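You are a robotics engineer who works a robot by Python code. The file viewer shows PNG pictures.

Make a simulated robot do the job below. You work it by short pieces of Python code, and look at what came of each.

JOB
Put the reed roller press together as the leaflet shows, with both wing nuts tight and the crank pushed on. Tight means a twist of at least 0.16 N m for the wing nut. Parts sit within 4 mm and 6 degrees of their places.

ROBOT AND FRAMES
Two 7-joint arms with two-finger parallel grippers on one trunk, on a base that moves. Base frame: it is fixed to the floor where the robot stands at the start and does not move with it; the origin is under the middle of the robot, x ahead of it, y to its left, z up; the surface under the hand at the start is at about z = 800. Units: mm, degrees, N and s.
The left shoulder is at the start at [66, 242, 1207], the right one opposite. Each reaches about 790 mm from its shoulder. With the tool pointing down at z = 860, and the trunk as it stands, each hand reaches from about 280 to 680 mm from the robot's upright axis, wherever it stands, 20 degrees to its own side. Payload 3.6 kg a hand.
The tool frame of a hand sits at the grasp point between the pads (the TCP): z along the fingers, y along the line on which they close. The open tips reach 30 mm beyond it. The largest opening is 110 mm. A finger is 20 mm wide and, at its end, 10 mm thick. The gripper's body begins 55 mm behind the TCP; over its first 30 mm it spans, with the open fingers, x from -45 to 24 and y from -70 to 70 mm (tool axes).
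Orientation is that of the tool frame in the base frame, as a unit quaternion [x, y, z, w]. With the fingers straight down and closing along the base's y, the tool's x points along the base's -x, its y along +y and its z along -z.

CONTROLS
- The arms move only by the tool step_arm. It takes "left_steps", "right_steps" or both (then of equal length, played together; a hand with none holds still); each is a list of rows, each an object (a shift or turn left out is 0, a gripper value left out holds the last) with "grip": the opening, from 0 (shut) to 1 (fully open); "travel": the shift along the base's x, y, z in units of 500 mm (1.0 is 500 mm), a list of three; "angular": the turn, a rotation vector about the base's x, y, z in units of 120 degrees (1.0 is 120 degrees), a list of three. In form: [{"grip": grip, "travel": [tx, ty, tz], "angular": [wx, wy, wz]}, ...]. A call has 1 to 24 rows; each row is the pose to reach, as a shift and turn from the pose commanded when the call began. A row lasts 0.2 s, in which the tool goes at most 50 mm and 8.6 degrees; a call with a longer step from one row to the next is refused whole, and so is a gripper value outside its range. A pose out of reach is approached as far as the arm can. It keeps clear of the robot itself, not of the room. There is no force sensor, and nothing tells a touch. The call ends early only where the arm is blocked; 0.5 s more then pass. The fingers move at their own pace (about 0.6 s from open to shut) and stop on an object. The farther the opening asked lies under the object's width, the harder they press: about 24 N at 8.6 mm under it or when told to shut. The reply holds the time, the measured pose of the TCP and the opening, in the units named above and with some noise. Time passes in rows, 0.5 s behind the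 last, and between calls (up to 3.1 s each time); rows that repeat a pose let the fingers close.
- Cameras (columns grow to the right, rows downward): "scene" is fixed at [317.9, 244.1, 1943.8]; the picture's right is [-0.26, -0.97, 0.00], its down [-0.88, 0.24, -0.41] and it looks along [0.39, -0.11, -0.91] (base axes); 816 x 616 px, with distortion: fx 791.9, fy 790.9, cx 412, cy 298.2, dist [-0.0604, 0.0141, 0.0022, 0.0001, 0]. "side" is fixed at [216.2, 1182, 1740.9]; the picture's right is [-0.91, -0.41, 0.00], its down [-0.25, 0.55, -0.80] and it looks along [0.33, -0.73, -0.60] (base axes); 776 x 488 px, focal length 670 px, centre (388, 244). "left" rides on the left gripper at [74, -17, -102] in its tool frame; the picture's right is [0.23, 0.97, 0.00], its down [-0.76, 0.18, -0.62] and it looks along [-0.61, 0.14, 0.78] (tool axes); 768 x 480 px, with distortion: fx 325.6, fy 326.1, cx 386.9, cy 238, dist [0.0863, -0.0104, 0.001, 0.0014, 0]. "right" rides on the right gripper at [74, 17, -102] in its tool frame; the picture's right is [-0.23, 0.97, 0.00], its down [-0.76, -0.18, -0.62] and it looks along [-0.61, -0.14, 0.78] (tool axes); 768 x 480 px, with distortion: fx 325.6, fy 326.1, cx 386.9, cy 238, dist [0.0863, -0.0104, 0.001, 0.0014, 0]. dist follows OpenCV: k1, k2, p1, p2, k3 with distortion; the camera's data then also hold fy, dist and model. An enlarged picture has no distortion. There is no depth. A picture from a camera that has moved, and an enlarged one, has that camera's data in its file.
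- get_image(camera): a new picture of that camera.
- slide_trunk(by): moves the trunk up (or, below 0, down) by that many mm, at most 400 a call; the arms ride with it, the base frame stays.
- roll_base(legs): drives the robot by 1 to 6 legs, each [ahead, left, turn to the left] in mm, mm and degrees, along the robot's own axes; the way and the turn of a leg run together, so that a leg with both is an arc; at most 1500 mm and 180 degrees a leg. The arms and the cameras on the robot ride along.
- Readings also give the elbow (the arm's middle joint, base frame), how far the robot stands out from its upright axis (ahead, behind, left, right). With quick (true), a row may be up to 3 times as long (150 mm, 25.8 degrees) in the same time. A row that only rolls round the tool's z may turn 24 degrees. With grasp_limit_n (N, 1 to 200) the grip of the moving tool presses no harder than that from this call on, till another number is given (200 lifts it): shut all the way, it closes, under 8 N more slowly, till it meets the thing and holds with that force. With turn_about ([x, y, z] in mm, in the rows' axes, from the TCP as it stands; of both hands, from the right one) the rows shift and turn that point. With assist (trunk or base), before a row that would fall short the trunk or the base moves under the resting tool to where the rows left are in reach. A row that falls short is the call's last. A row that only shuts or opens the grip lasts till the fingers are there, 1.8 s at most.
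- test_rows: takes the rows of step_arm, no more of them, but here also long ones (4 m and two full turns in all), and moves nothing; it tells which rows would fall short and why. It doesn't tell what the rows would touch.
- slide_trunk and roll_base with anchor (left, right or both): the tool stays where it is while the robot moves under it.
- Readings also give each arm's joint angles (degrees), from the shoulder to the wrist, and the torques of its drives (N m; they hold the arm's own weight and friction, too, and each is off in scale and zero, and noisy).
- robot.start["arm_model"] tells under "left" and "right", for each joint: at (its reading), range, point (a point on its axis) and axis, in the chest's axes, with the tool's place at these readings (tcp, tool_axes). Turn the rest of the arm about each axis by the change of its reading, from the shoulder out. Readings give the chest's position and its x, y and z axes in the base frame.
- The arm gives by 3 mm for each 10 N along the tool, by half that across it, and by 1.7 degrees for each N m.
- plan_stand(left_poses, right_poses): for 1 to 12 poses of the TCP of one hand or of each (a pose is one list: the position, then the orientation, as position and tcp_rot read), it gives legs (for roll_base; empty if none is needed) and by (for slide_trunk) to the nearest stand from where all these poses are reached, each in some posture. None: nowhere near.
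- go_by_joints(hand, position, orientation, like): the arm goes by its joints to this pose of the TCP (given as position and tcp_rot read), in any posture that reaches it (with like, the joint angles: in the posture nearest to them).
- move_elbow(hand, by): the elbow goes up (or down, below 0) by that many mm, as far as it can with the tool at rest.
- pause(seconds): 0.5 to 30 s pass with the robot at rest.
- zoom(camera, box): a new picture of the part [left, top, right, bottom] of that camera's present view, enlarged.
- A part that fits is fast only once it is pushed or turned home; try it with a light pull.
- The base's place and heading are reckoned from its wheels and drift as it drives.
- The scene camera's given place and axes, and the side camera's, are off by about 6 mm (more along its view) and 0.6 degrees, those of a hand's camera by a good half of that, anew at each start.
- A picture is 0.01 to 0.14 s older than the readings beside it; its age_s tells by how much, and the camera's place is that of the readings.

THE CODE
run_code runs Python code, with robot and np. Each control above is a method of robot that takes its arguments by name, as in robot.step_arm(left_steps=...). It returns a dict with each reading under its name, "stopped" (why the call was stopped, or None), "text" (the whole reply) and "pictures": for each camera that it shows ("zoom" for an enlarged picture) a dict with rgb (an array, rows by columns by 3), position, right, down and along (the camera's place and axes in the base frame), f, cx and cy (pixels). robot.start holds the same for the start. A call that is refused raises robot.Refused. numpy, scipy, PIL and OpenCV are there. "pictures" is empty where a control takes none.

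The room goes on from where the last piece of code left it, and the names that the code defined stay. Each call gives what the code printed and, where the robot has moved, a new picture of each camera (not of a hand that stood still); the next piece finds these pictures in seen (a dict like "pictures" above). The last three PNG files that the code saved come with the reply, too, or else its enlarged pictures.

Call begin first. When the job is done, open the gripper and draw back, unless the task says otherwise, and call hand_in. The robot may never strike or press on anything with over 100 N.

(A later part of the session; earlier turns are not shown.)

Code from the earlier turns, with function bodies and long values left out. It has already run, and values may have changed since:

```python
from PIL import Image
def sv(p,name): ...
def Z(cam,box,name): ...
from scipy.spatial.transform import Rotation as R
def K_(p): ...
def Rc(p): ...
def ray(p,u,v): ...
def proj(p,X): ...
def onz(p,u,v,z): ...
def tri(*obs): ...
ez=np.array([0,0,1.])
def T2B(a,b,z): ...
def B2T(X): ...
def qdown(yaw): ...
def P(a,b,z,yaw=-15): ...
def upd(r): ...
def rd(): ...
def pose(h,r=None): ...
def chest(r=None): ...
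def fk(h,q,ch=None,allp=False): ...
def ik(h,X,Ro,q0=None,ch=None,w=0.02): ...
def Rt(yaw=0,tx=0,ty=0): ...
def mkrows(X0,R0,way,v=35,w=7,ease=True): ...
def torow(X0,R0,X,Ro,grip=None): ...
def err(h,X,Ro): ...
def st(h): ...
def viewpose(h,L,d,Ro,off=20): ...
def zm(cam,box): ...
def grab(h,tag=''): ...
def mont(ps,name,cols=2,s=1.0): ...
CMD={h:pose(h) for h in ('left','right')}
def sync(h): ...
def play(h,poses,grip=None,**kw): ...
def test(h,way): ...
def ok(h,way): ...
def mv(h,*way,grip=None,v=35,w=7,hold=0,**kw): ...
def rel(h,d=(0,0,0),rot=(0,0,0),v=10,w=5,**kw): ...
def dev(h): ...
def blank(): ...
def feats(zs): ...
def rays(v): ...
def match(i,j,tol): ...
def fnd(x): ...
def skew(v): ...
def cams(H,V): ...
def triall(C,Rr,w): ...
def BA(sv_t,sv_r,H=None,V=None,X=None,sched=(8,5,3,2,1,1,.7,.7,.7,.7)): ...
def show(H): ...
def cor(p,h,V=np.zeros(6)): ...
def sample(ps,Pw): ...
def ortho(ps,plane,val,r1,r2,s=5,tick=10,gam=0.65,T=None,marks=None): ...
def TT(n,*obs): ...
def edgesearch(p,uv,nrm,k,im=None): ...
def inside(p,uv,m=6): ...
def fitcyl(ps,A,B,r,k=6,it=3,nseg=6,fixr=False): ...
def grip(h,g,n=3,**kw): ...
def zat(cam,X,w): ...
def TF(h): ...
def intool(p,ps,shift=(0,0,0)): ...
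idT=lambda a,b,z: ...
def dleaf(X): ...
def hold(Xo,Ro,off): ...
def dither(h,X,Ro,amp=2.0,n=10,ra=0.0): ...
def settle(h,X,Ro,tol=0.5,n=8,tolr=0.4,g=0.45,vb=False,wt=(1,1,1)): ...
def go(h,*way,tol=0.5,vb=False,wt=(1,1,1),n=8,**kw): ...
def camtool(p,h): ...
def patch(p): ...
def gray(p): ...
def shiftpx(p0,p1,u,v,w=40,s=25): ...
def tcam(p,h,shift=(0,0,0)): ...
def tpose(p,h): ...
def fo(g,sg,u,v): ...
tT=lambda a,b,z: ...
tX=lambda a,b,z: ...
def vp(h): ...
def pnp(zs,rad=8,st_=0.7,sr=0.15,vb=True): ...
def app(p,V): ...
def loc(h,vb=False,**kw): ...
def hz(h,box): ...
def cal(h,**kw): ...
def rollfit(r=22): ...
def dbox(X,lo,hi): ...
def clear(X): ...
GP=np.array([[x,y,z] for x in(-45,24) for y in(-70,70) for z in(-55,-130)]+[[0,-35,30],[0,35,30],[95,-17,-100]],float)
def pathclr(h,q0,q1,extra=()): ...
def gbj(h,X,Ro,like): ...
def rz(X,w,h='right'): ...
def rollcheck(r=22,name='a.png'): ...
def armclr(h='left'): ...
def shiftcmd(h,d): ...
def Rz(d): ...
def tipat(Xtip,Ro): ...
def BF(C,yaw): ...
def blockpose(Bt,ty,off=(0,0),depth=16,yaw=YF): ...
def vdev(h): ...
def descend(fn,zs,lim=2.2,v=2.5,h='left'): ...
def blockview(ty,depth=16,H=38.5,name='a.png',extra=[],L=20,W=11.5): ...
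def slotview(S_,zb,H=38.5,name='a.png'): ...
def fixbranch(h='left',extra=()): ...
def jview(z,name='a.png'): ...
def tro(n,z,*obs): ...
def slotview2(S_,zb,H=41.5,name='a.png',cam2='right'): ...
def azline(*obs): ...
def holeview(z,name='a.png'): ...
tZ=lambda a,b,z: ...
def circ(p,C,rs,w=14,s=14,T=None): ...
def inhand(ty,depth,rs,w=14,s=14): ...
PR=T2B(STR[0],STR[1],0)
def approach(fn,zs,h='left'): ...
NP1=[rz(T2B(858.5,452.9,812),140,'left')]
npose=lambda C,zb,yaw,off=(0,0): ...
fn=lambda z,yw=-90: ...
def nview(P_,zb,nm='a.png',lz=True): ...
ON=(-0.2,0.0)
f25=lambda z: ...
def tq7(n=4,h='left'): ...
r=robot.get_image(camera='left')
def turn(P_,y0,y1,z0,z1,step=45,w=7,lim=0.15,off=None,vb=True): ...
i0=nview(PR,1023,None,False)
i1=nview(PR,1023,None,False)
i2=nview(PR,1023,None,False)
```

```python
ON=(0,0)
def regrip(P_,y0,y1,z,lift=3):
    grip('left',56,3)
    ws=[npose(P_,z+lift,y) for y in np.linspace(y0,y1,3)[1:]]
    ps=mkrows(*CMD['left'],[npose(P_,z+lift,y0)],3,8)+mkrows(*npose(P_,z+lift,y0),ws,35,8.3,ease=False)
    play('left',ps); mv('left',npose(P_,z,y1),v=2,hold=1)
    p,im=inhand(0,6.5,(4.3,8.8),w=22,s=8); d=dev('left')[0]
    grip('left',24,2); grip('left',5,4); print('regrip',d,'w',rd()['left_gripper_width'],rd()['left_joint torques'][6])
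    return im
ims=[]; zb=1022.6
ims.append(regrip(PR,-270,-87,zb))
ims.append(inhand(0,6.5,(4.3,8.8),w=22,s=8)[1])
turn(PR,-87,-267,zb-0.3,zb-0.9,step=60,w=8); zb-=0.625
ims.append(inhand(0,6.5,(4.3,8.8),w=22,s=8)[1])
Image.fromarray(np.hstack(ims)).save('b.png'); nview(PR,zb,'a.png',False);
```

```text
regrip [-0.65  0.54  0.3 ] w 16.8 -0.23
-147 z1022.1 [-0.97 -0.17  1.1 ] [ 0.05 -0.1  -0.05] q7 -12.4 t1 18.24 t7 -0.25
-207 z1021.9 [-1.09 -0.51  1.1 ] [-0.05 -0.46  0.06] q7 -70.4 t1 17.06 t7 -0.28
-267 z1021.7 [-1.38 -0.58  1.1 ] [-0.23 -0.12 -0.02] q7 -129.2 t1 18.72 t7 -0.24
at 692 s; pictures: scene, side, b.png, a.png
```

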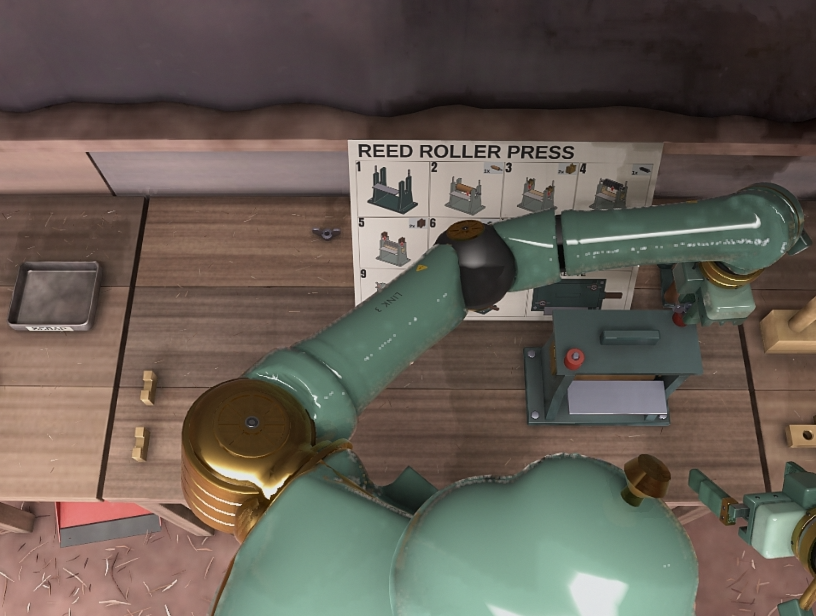

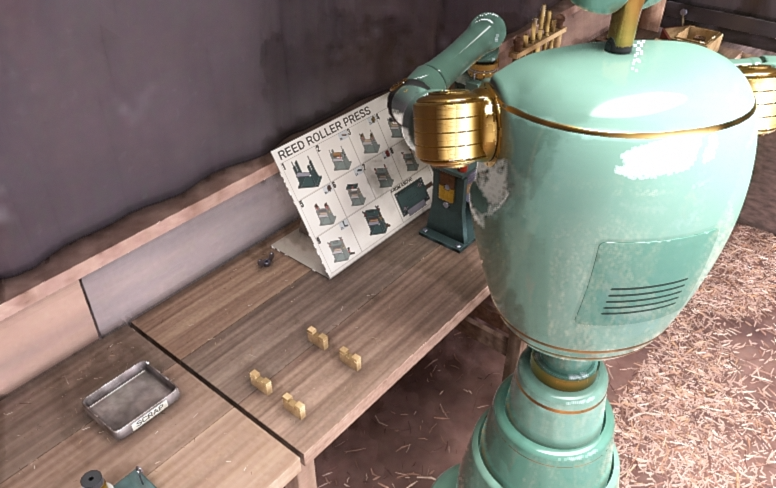

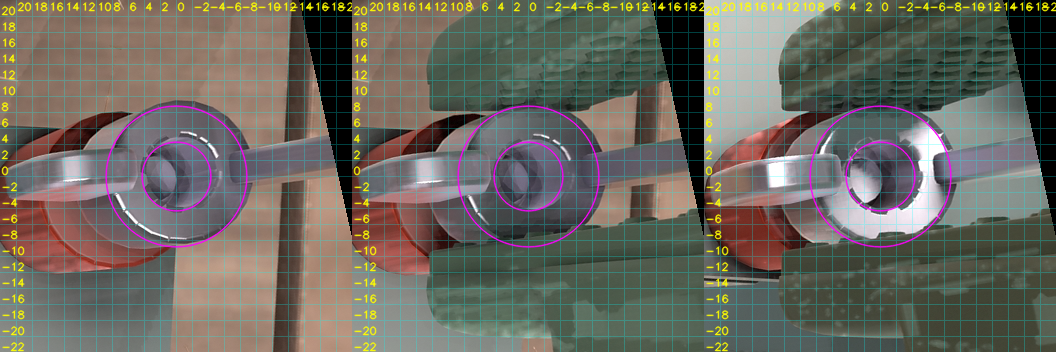

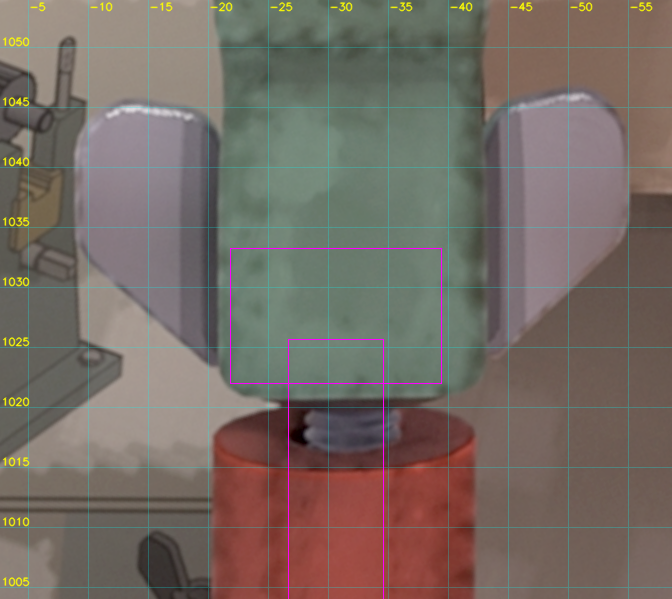

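```python
loc('right')
yw=-267; ims=[]; vs=[]
for k in range(5):
    y0=yw+180+(5 if k==0 else 1.5)
    ims.append(regrip(PR,yw,y0,zb))
    yw=turn(PR,y0,y0-180,zb-0.3,zb-0.9,step=60,w=8,lim=0.12)
    if abs(yw-(y0-180))>1: break
    zb-=0.625
ims.append(inhand(0,6.5,(4.3,8.8),w=22,s=8)[1])
Image.fromarray(np.vstack([np.hstack(ims[:3]),np.hstack((ims[3:]+ims[-1:]*3)[:3])])).save('b.png'); nview(PR,zb,'a.png',False); print(yw,zb)
```

```text
regrip [-0.07 -0.44  0.62] w 17.2 -0.22
-142 z1021.5 [ 0.96 -1.2  -0.67] [-0.   -0.26 -0.16] q7 -7.6 t1 19.34 t7 -0.21
-202 z1021.3 [ 1.01 -1.39 -0.68] [-0.14 -0.34  0.06] q7 -65.7 t1 18.82 t7 -0.26
-262 z1021.1 [ 0.33 -0.02 -0.28] [-0.29 -0.22  0.03] q7 -124.6 t1 18.87 t7 -0.3
regrip [-1.32  0.36 -0.15] w 17.0 -0.21
-140 z1020.9 [ 0.48 -0.19  1.45] [ 0.26 -0.25 -0.01] q7 -6.6 t1 18.29 t7 -0.26
-200 z1020.7 [ 0.49 -0.6   1.35] [-0.02 -0.46  0.12] q7 -64.5 t1 16.79 t7 -0.25
-260 z1020.5 [ 0.13 -0.8   1.35] [-0.12 -0.19 -0.09] q7 -123.3 t1 16.83 t7 -0.29
regrip [-0.69  0.32  0.38] w 17.0 -0.19
-139 z1020.2 [ 0.82 -1.86 -0.62] [ 0.21 -0.15  0.02] q7 -5.4 t1 19.68 t7 -0.26
-199 z1020.0 [ 0.53 -0.38  1.17] [ 0.1  -0.35  0.03] q7 -63.2 t1 18.54 t7 -0.2
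-259 z1019.8 [ 0.2  -0.68  1.27] [-0.16 -0.04 -0.05] q7 -121.9 t1 18.54 t7 -0.27
regrip [ 1.16 -0.42  0.5 ] w 16.9 -0.23
-138 z1019.6 [ 1.29 -0.9   1.2 ] [ 0.16 -0.05 -0.21] q7 -4.0 t1 17.07 t7 -0.24
-198 z1019.4 [ 0.19 -1.41  2.6 ] [-0.01 -0.34  0.09] q7 -62.1 t1 15.39 t7 -0.25
-258 z1019.2 [-0.2  -1.51  2.6 ] [-0.51  0.04  0.07] q7 -120.5 t1 16.74 t7 -0.22
regrip [ 1.02 -0.25  0.93] w 16.9 -0.22
-136 z1019.0 [ 0.9  -0.59  1.62] [ 0.17 -0.3  -0.04] q7 -2.5 t1 17.43 t7 -0.25
-196 z1018.8 [ 0.9  -0.59  1.62] [-0.23 -0.46  0.15] q7 -60.5 t1 15.77 t7 -0.29
-256 z1018.6 [ 0.8  -0.62  1.62] [-0.17 -0.3  -0.05] q7 -119.3 t1 17.38 t7 -0.24
-256.0 1018.85
at 773 s; pictures: scene, left, side, b.png, a.png
```

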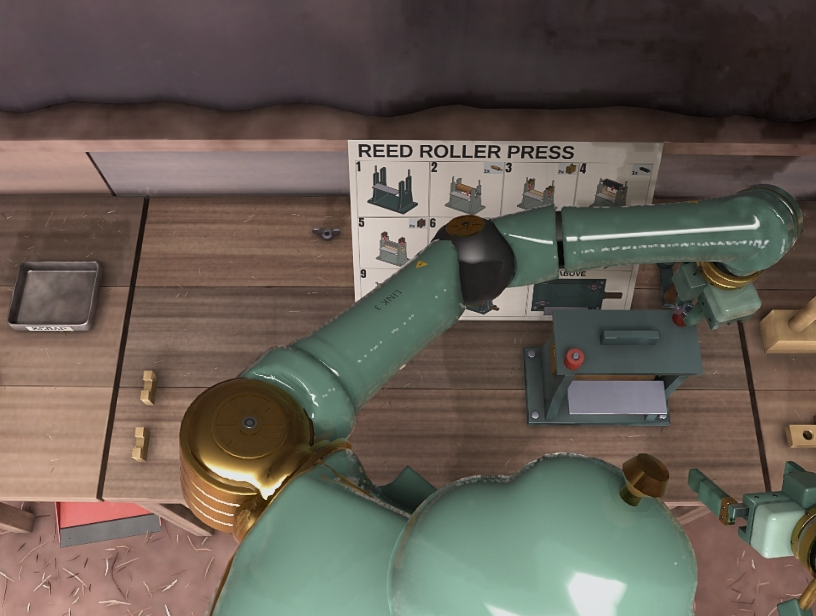

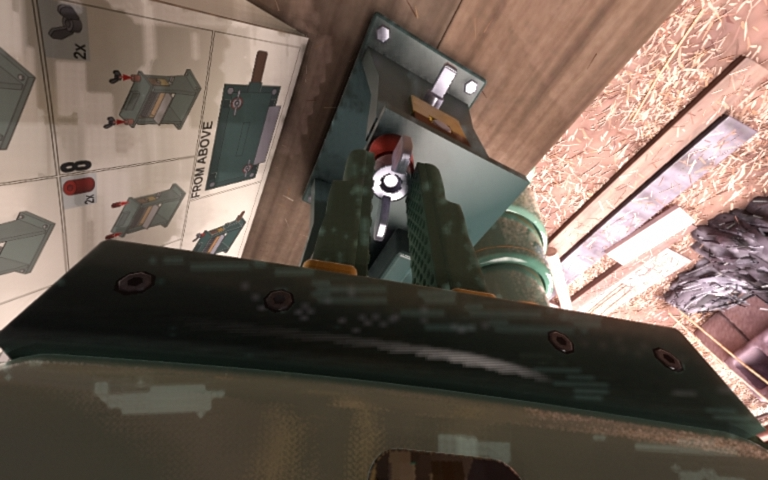

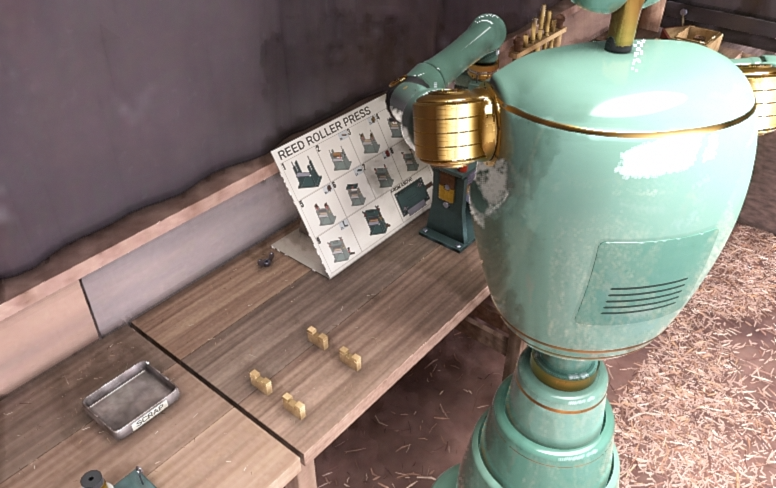

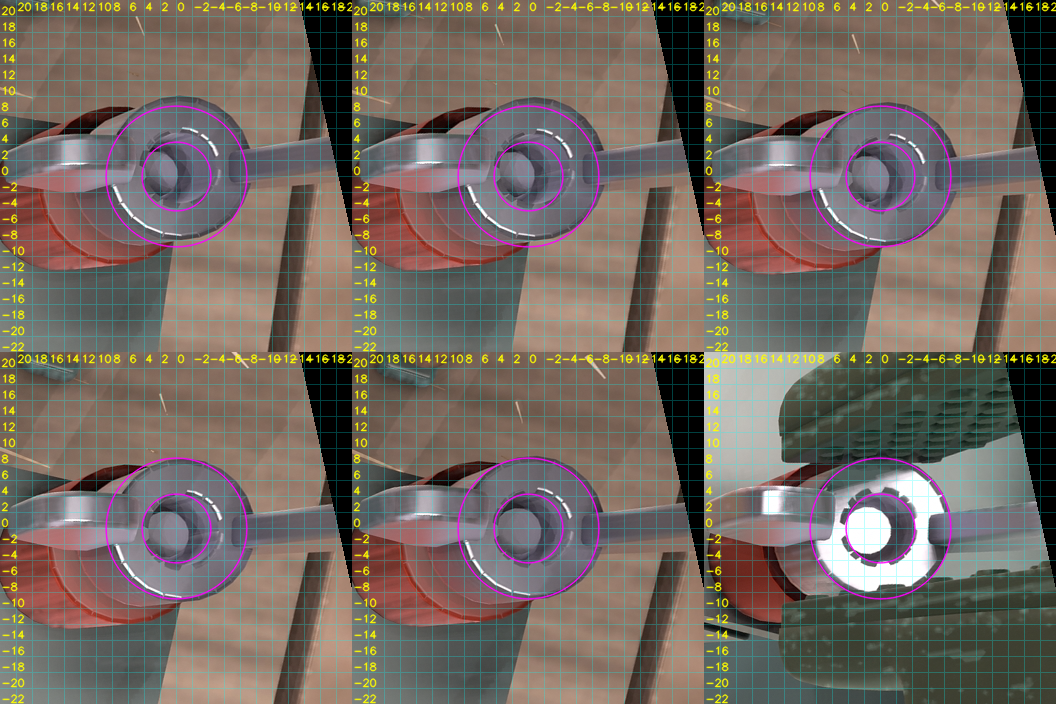

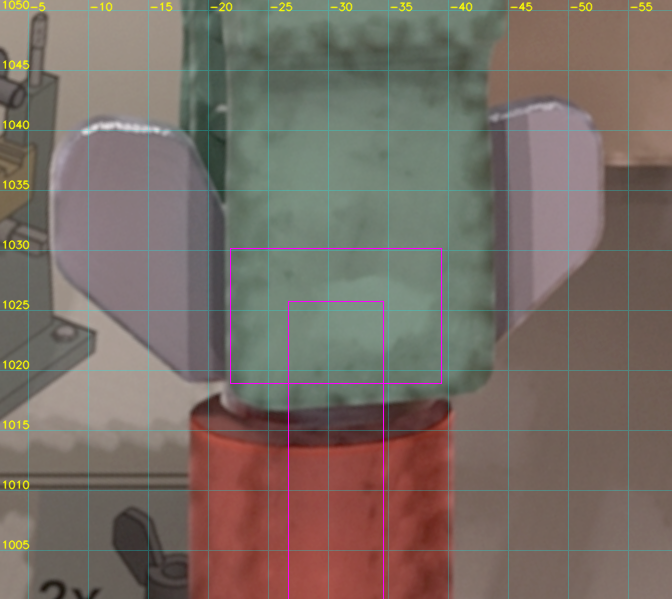

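```python
vs=[]
for k in range(2):
    y0=yw+180-(2 if k==0 else 0)
    regrip(PR,yw,y0,zb)
    yw=turn(PR,y0,-180,zb-0.2,zb-0.5,step=35,w=8,lim=0.11)
    vs.append(nview(PR,zb,None,False))
    if abs(yw+180)>1: break
    yw=turn(PR,-180,y0-180,zb-0.5,zb-0.8,step=27,w=8,lim=0.11)
    if abs(yw-(y0-180))>1: break
    zb-=0.625
Image.fromarray(np.hstack(vs)).save('a.png'); print(yw,zb)
```

```text
regrip [-1.24 -0.34 -0.95] w 17.1 -0.17
-112 z1018.5 [-0.9  -0.04 -0.25] [0.41 0.06 0.23] q7 20.4 t1 19.63 t7 -0.26
-146 z1018.5 [-1.31 -0.46 -0.05] [-0.16 -0.2   0.11] q7 -12.2 t1 17.49 t7 -0.23
-180 z1018.4 [-0.9  -0.45  0.05] [-0.1  -0.13  0.52] q7 -44.9 t1 18.92 t7 -0.52
TORQUE
-206 z1018.2 [ 0.51 -0.7   0.25] [0.  0.  3.8] q7 -67.4 t1 17.77 t7 -2.29
TORQUE
-206.0 1018.85
at 788 s; pictures: scene, left, side, a.png
```

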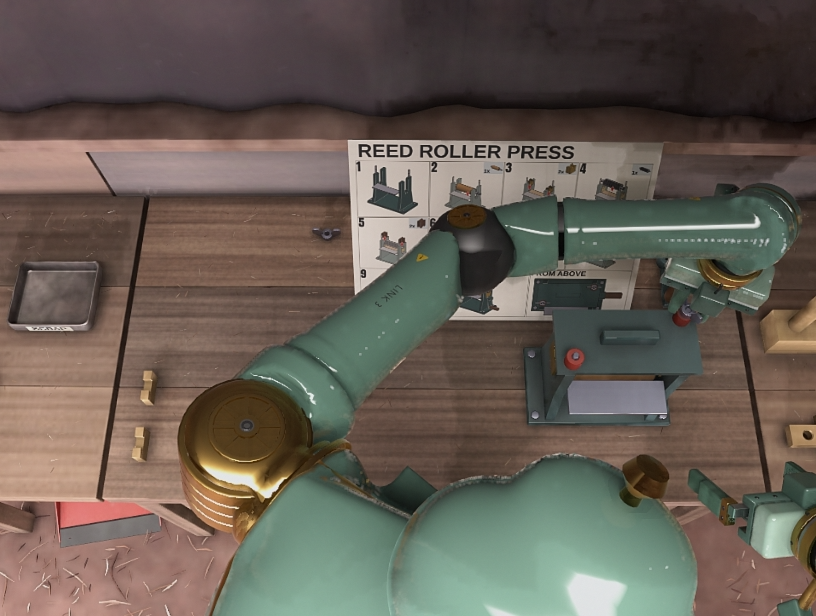

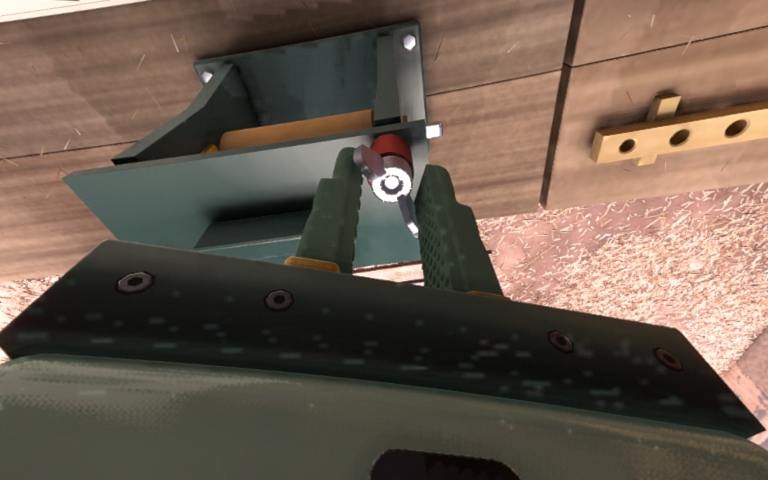

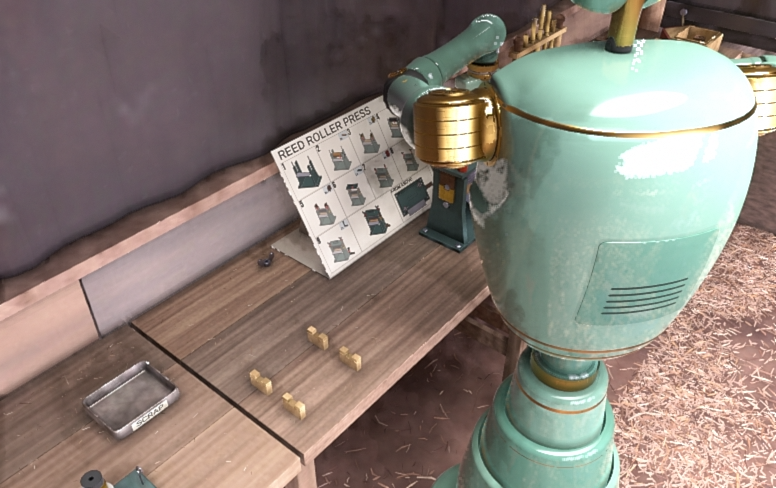

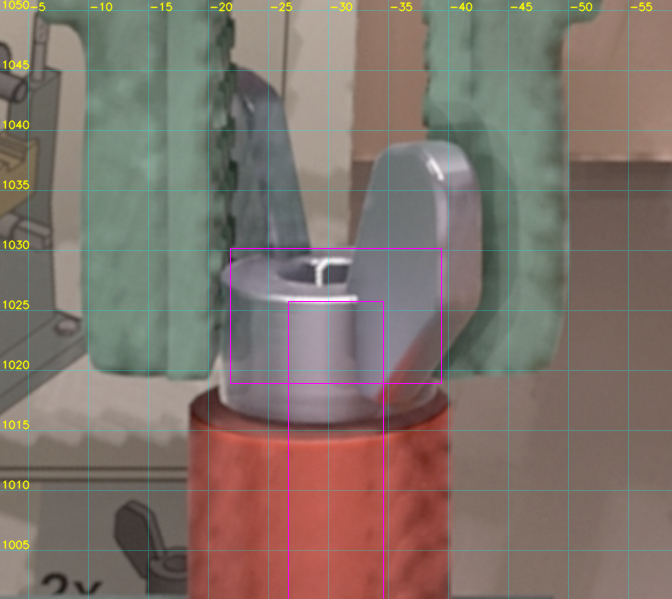

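```python
st('left')
mv('left',npose(PR,1018.4,-198),w=3,hold=1); st('left'); print(dev('left'))
grip('left',56,3); st('left')
mv('left',npose(PR,1021,-198),v=3); mv('left',npose(PR,1021,-180),w=6,hold=1)
loc('right',vb=True); loc('left',vb=True)
i1=nview(PR,1017.5,None,False); p,i2=inhand(0,3.5,(4.3,8.8),w=25,s=12)
Image.fromarray(np.hstack([i1,i2])).save('a.png'); sv(p,'b.png')
```

```text
left abz [ 632.57  -31.35 1051.5 ] w 25.4 q [77.1, 4.2, -69.3, 62.4, 108.0, -122.1, -67.4] tq [17.77, -4.59, 3.43, 3.05, 0.28, -0.73, -2.29] elb [ 618.  254. 1212.]
left abz [ 631.68  -31.9  1051.8 ] w 22.6 q [77.4, 4.4, -69.9, 62.9, 108.3, -121.6, -62.1] tq [17.97, -1.9, 3.67, 1.63, 0.23, -0.4, -0.88] elb [ 622.  259. 1214.]
(array([-0.37, -1.25,  0.4 ]), array([-0.12, -0.11,  0.84]))
left abz [ 632.77  -30.57 1050.5 ] w 56.5 q [77.3, 4.5, -69.8, 62.9, 108.3, -121.6, -63.0] tq [18.92, -1.15, 4.46, 1.22, 0.11, 0.02, -0.24] elb [ 622.  259. 1214.]
loc right 184 [ 0.57 -0.69  0.2 ] [-0.02  0.06  0.06]
loc left 105 [-0.84  0.34 -0.52] [ 0.02 -0.15 -0.01]
at 792 s; pictures: scene, left, side, a.png, b.png
```

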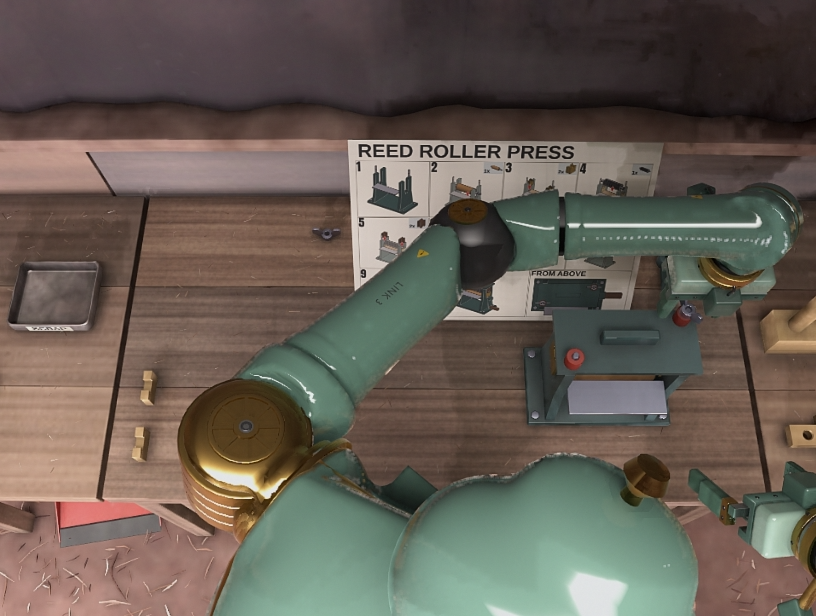

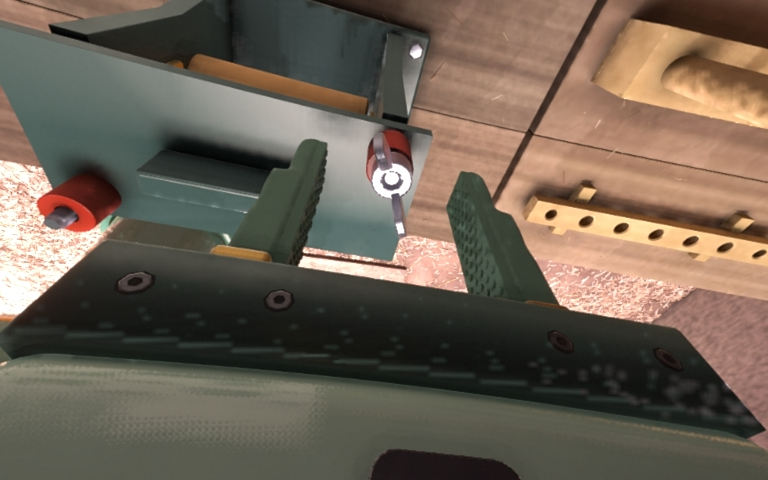

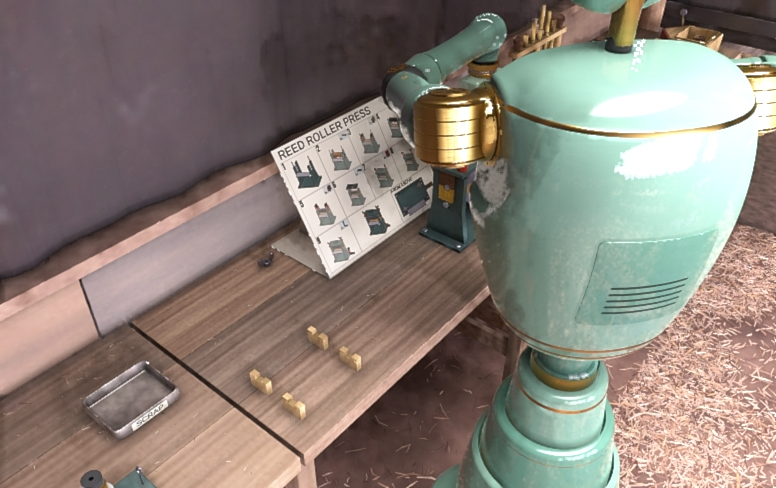

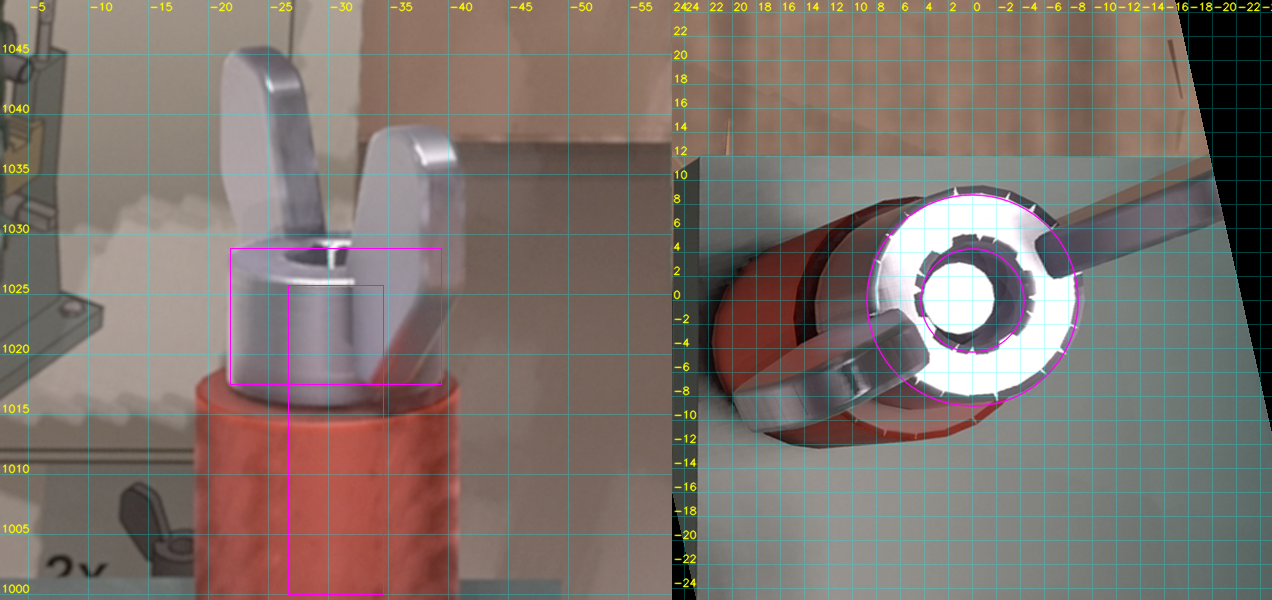

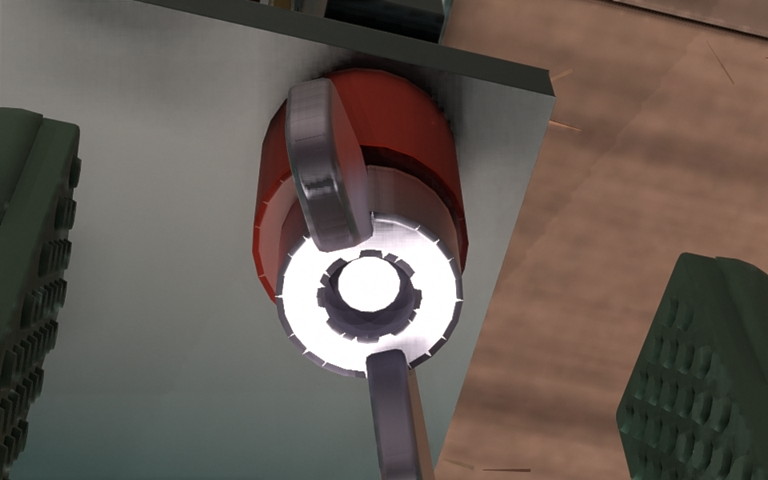

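```python
mv('left',npose(PR,1075,-180),v=15); mv('left',npose(PR,1080,-110),npose(PR,1085,-50),w=8)
mv('left',(T2B(630,220,1120),Rt(-40,0,0)),(T2B(715,400,1090),Rt(-40,0,0)),(T2B(750,520,1020),Rt(-60,0,-5)),v=45,hold=1); st('left')
ims=[]
for p in NP1[1:]:
    ims.append(ortho(p,'z',810,(452.9-28,452.9+28),(858.5-16,858.5+16),12,4,gam=.8,marks=[(452.9,858.5,4.3),(452.9,858.5,8.8)]))
cal('left'); p=rz(T2B(858.5,452.9,812),128,'left'); NP1.append(p)
ims.append(ortho(p,'z',810,(452.9-28,452.9+28),(858.5-16,858.5+16),12,4,gam=.8,marks=[(452.9,858.5,4.3),(452.9,858.5,8.8)]))
Image.fromarray(np.vstack(ims)).save('a.png')
print(GP)
```

```text
left abz [ 750.42  520.25 1021.  ] w 56.5 q [96.9, 106.7, -107.0, 115.8, 109.3, -86.5, 14.6] tq [3.2, -1.57, 5.61, -0.54, 0.18, 0.01, -0.15] elb [ 536.  730. 1278.]
cal 103 [-1.76  0.6   0.63] [-0.05  0.25  0.28]
[[ -45.  -70.  -55.]
 [ -45.  -70. -130.]
 [ -45.   70.  -55.]
 [ -45.   70. -130.]
 [  24.  -70.  -55.]
 [  24.  -70. -130.]
 [  24.   70.  -55.]
 [  24.   70. -130.]
 [   0.  -35.   30.]
 [   0.   35.   30.]
 [  95.  -17. -100.]]
at 804 s; pictures: scene, left, side, a.png
```

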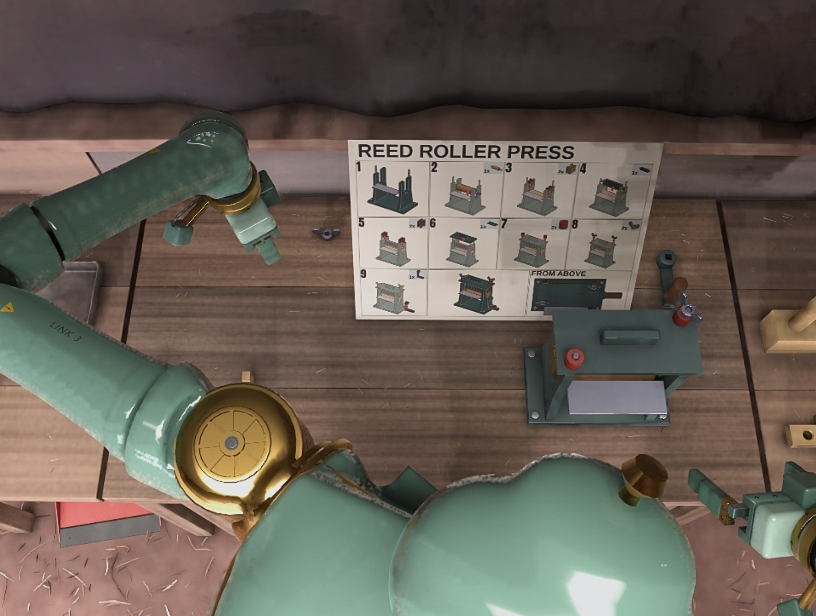

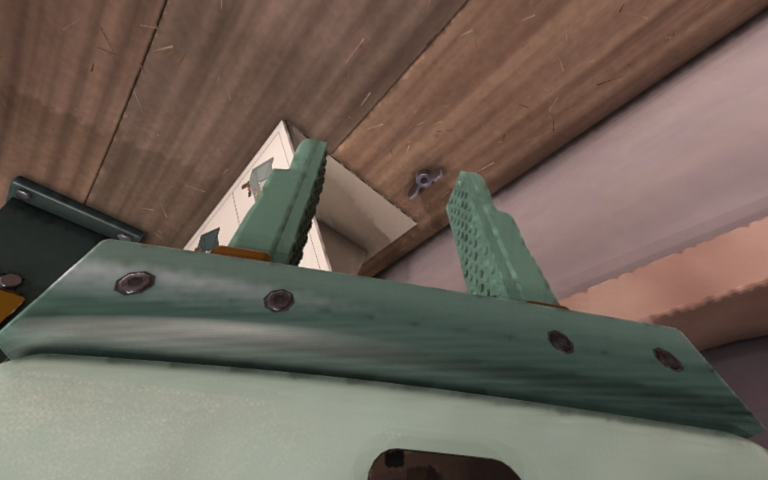

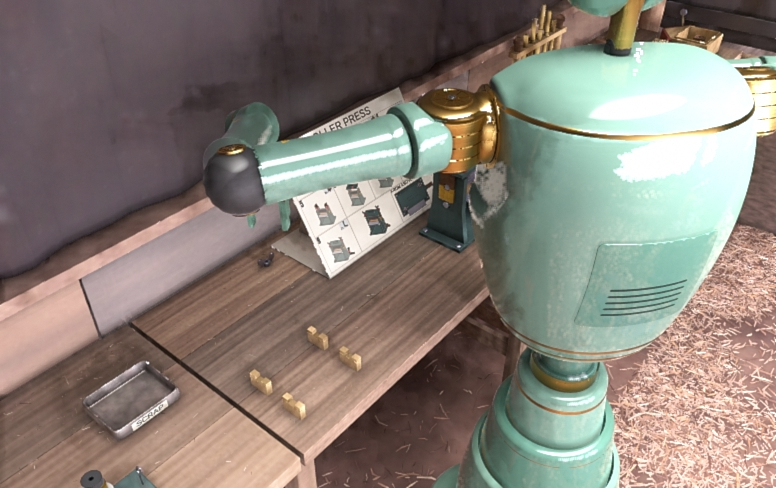

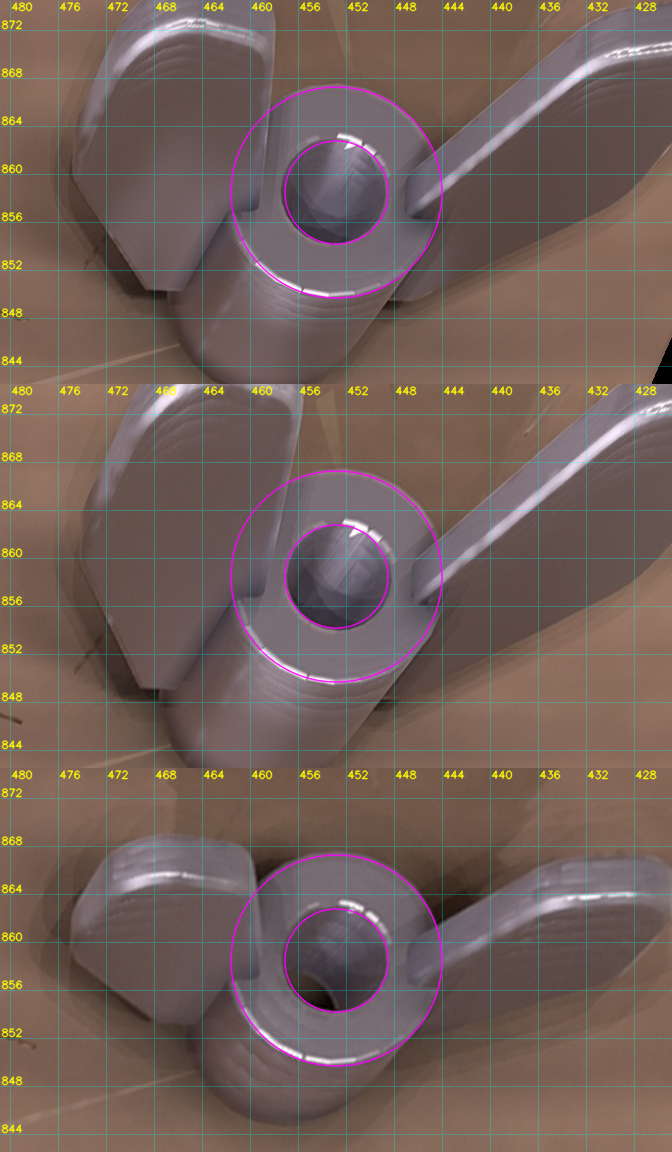

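```python
NUT1=T2B(858.5,452.9,810)
def dledge(X):
    a,b,z=B2T(X); return min(np.hypot(max(0,895-a),max(0,980-z,z-1010)),938-a)
def dtent(X):
    a,b,z=B2T(X)
    inside=(a>703.9+0.58*(z-800)-2) and z<1070
    return (b-403) if inside else np.hypot(dleaf(X),0)
def rep(X,Ro,like):
    q,e=ik('left',X,Ro,like); P_=fk('left',q,allp=True)
    G=[X+Ro.apply(g) for g in GP]; ax=[X+Ro.apply([0,0,-s]) for s in (130,160,190,220,250)]
    print(' q',q.round(),round(e,2),'body leaf',round(min(dtent(g) for g in G)),'ledge',round(min(dledge(g) for g in G)),'axis leaf',[round(dtent(g)) for g in ax],'ledge',[round(dledge(g)) for g in ax],'joints',[(round(dtent(P_[i])),round(dledge(P_[i]))) for i in (3,4,5,6)])
for yw,tx,ty in [(-93,-10,-20),(-80,-7,-22),(-70,-3,-25),(-72,-5,-25)]:
    Ro=Rt(yw,0,ty); Ro=R.from_rotvec(Rt(yw).apply([1,0,0])*np.radians(-tx))*Ro
    X,_=tipat(NUT1-ez*3.5,Ro); print(yw,tx,ty,B2T(-Ro.apply([0,0,1])),B2T(Ro.apply([0,1,0]))); rep(X,Ro,[85,80,-120,85,80,-40,10]); print(test('left',[(X-Ro.apply([0,0,100]),Ro),(X,Ro)])[:150])
```

```text
-93 -10 -20 [0.18 0.33 0.93] [ 0.98 -0.05 -0.17]
 q [ 53.  60. -84.  40. 146. -74. -68.] 0.06 body leaf 32 ledge -19 axis leaf [103, 113, 123, 133, 143] ledge [27, 2, 0, 28, 29] joints [(276, 279), (209, 189), (123, 0), (105, 22)]
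every row is in reach
-80 -7 -22 [0.05 0.39 0.92] [ 0.98  0.17 -0.12]
 q [ 52.  68. -88.  54. 146. -56. -62.] 0.05 body leaf 30 ledge -6 axis leaf [112, 124, 135, 147, 159] ledge [39, 28, 26, 36, 59] joints [(312, 288), (242, 207), (135, 26), (114, 36)]
every row is in reach
-70 -3 -25 [-0.1   0.41  0.91] [ 0.94  0.34 -0.05]
 q [ 50.  73. -91.  66. 142. -38. -58.] 0.06 body leaf 23 ledge 7 axis leaf [116, 128, 141, 151, 165] ledge [60, 56, 58, 66, 82] joints [(339, 297), (266, 224), (141, 59), (118, 58)]
every row is in reach
-72 -5 -25 [-0.06  0.43  0.9 ] [ 0.95  0.31 -0.09]
 q [ 49.  71. -89.  62. 146. -44. -60.] 0.05 body leaf 26 ledge 4 axis leaf [118, 131, 144, 156, 168] ledge [54, 47, 49, 55, 72] joints [(332, 296), (261, 219), (144, 49), (120, 52)]
every row is in reach
at 804 s; pictures: scene, side
```

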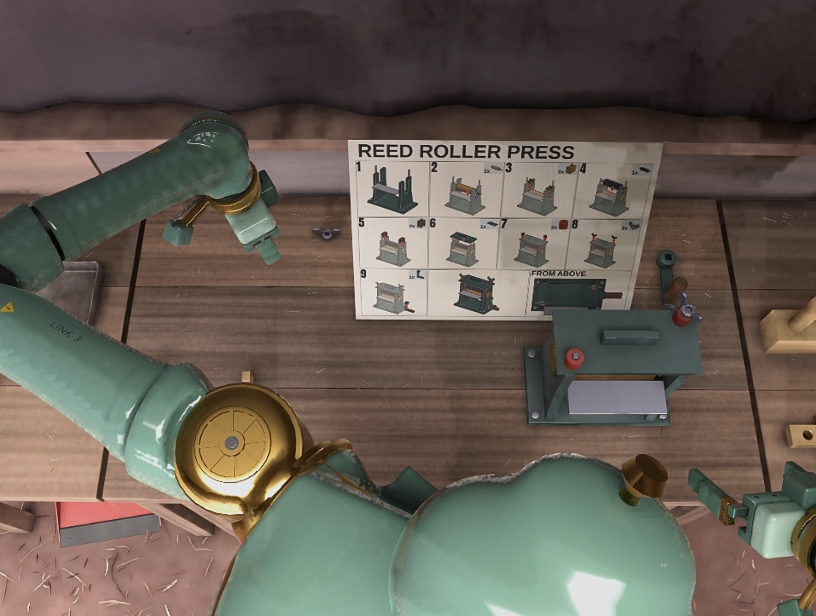

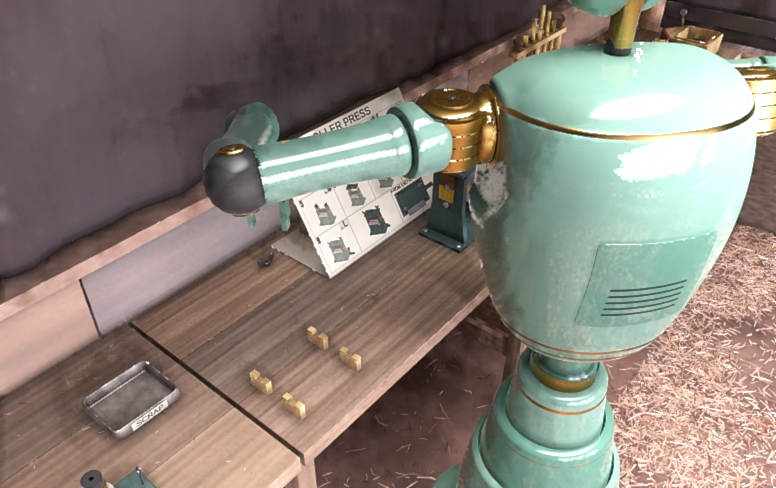

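```python
def Rl(yw,tl,ty): return R.from_rotvec(Rt(yw).apply([1,0,0])*np.radians(tl))*Rt(yw,0,ty)
for yw,tx,ty in [(-93,-14,-20),(-80,-10,-22),(-73,-6,-25),(-73,-8,-25),(-70,-4,-30)]:
    Ro=Rl(yw,tx,ty)
    X,_=tipat(NUT1-ez*3.5,Ro); print(yw,tx,ty,B2T(-Ro.apply([0,0,1])),B2T(Ro.apply([0,1,0]))); rep(X,Ro,[85,80,-120,85,80,-40,10]); print(test('left',[(X-Ro.apply([0,0,100]),Ro),(X,Ro)])[:150])
    print('  tip z',[round((X+Ro.apply([x,y,30]))[2],1) for x in (-10,10) for y in (-26,-16,16,26)])
```

```text
-93 -14 -20 [-0.21  0.35  0.91] [ 0.97 -0.05  0.24]
 q [ 54.  76. -97.  75. 123. -25. -71.] 0.08 body leaf 34 ledge 8 axis leaf [106, 117, 126, 140, 156] ledge [75, 76, 83, 92, 108] joints [(351, 299), (273, 231), (126, 83), (108, 75)]
every row is in reach
  tip z [np.float64(803.5), np.float64(805.9), np.float64(813.7), np.float64(816.1), np.float64(796.9), np.float64(799.3), np.float64(807.1), np.float64(809.5)]
-80 -10 -22 [-0.22  0.34  0.91] [0.97 0.17 0.17]
 q [  57.   76. -101.   76.  120.  -23.  -55.] 0.07 body leaf 25 ledge 0 axis leaf [104, 115, 124, 138, 154] ledge [77, 79, 86, 96, 112] joints [(351, 298), (272, 231), (124, 86), (106, 77)]
every row is in reach
  tip z [np.float64(805.7), np.float64(807.4), np.float64(813.0), np.float64(814.7), np.float64(798.3), np.float64(800.0), np.float64(805.6), np.float64(807.3)]
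-73 -6 -25 [-0.21  0.38  0.9 ] [0.95 0.29 0.1 ]
 q [ 53.  76. -96.  74. 128. -24. -55.] 0.07 body leaf 22 ledge 3 axis leaf [110, 121, 131, 146, 162] ledge [77, 77, 84, 93, 108] joints [(352, 301), (275, 232), (131, 84), (112, 76)]
every row is in reach
  tip z [np.float64(808.0), np.float64(809.0), np.float64(812.4), np.float64(813.4), np.float64(799.6), np.float64(800.6), np.float64(804.0), np.float64(805.0)]
-73 -8 -25 [-0.24  0.37  0.9 ] [0.95 0.29 0.14]
 q [ 54.  76. -98.  76. 122. -21. -52.] 0.08 body leaf 21 ledge 1 axis leaf [109, 120, 130, 145, 162] ledge [81, 83, 90, 100, 115] joints [(355, 301), (277, 234), (130, 90), (110, 81)]
every row is in reach
  tip z [np.float64(807.1), np.float64(808.5), np.float64(812.9), np.float64(814.3), np.float64(798.7), np.float64(800.1), np.float64(804.5), np.float64(805.9)]
-70 -4 -30 [-0.23  0.45  0.86] [0.94 0.34 0.07]
 q [ 41.  76. -83.  72. 141. -25. -67.] 0.09 body leaf 27 ledge 8 axis leaf [122, 135, 147, 163, 181] ledge [81, 80, 87, 94, 107] joints [(359, 310), (286, 236), (147, 87), (124, 80)]
every row is in reach
  tip z [np.float64(809.7), np.float64(810.4), np.float64(812.6), np.float64(813.3), np.float64(799.7), np.float64(800.4), np.float64(802.6), np.float64(803.3)]
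at 804 s; pictures: scene, side
```

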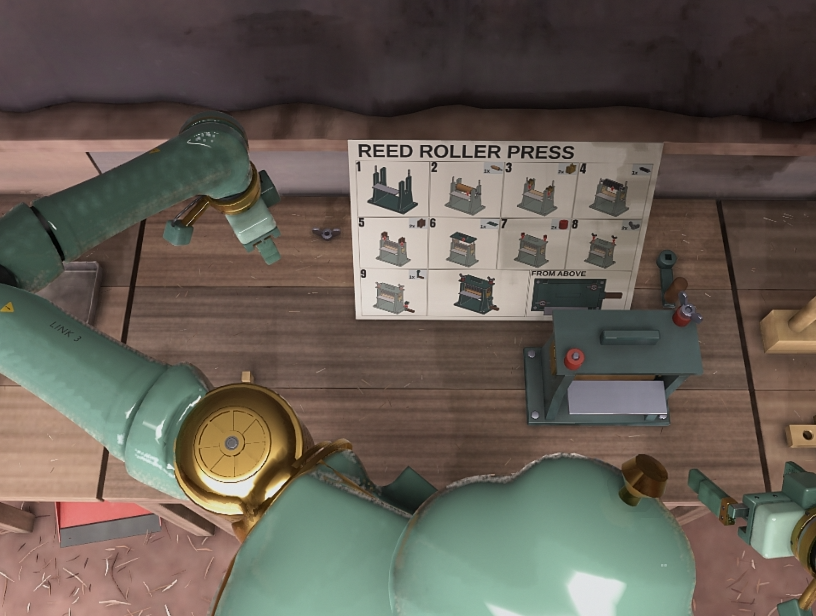

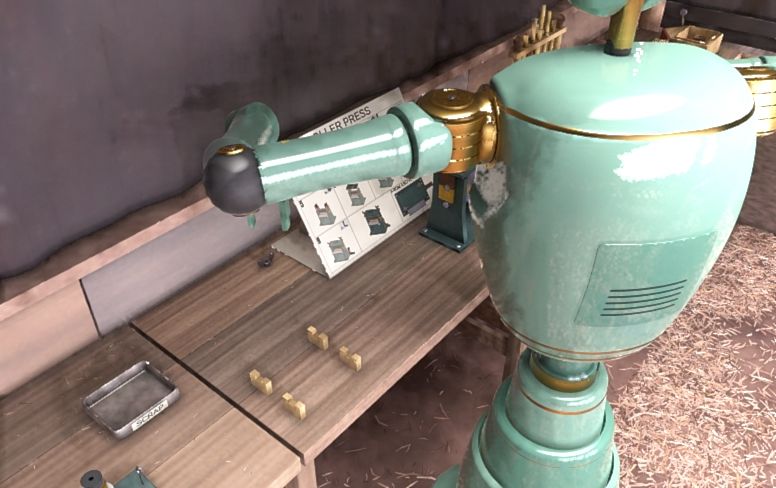

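```python
WG=T2B(858.5+17*0.052,452.9+17,810.5)
Rg=Rl(-82,-14,-25); Xg,_=tipat(WG,Rg); back=-Rg.apply([0,0,1]); print(B2T(back))
for s in (0,40,80,120): rep(Xg+back*s,Rg,[60,78,-100,76,120,-25,-55])
print('tip z',[round((Xg+Rg.apply([x,y,30]))[2],1) for x in (-10,10) for y in (-22,-12,12,22)])
print(B2T(Xg+back*130))
grip('left',24,2)
mv('left',(Xg+back*130+T2B(-25,0,10),Rg),v=20,w=6); st('left')
mv('left',(Xg+back*60,Rg),v=15,hold=1); st('left'); cal('left')
P_=fk('left',rd()['left_joint angles'],allp=True); print([(round(dtent(P_[i])),round(dledge(P_[i]))) for i in (3,4,5,6)])
mont([zat('side',WG+ez*110,230),zat('scene',WG+ez*110,230)],'a.png')
```

```text
[-0.28  0.39  0.88]
 q [ 49.  78. -94.  76. 131. -18. -74.] 0.03 body leaf 49 ledge 11 axis leaf [129, 141, 152, 168, 185] ledge [85, 88, 96, 107, 122] joints [(368, 309), (294, 242), (152, 96), (131, 85)]
 q [  56.   86. -100.   85.  126.  -19.  -68.] 0.01 body leaf 65 ledge 24 axis leaf [143, 157, 173, 191, 210] ledge [91, 99, 111, 128, 149] joints [(405, 322), (327, 255), (173, 111), (145, 92)]
 q [  60.   93. -101.   91.  121.  -23.  -63.] 0.01 body leaf 90 ledge 13 axis leaf [162, 179, 197, 217, 237] ledge [102, 116, 135, 156, 178] joints [(443, 343), (362, 272), (198, 135), (165, 104)]
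 q [ 62. 100. -98.  97. 120. -27. -60.] 0.0 body leaf 109 ledge 26 axis leaf [185, 204, 223, 244, 266] ledge [122, 142, 163, 181, 189] joints [(479, 366), (397, 292), (223, 163), (188, 125)]
tip z [np.float64(809.3), np.float64(811.7), np.float64(817.5), np.float64(819.9), np.float64(801.1), np.float64(803.5), np.float64(809.3), np.float64(811.7)]
[815.23 531.98 951.2 ]
left abz [790.8  530.66 960.3 ] w 24.6 q [110.9, 112.8, -129.8, 105.1, 101.7, -48.9, -43.4] tq [2.23, -3.58, 5.83, 0.2, 0.16, 0.38, -0.21] elb [ 507.  739. 1240.]
left abz [834.64 502.65 888.4 ] w 24.6 q [103.2, 88.8, -145.9, 88.5, 122.2, -20.0, -64.6] tq [5.77, -3.0, 3.82, -1.74, 0.1, 0.4, -0.22] elb [ 611.  674. 1265.]
cal 12 [ 0.7  -1.12 -0.95] [ 0.58 -0.17 -0.28]
[(422, 328), (342, 260), (184, 121), (153, 97)]
at 808 s; pictures: scene, left, side, a.png
```

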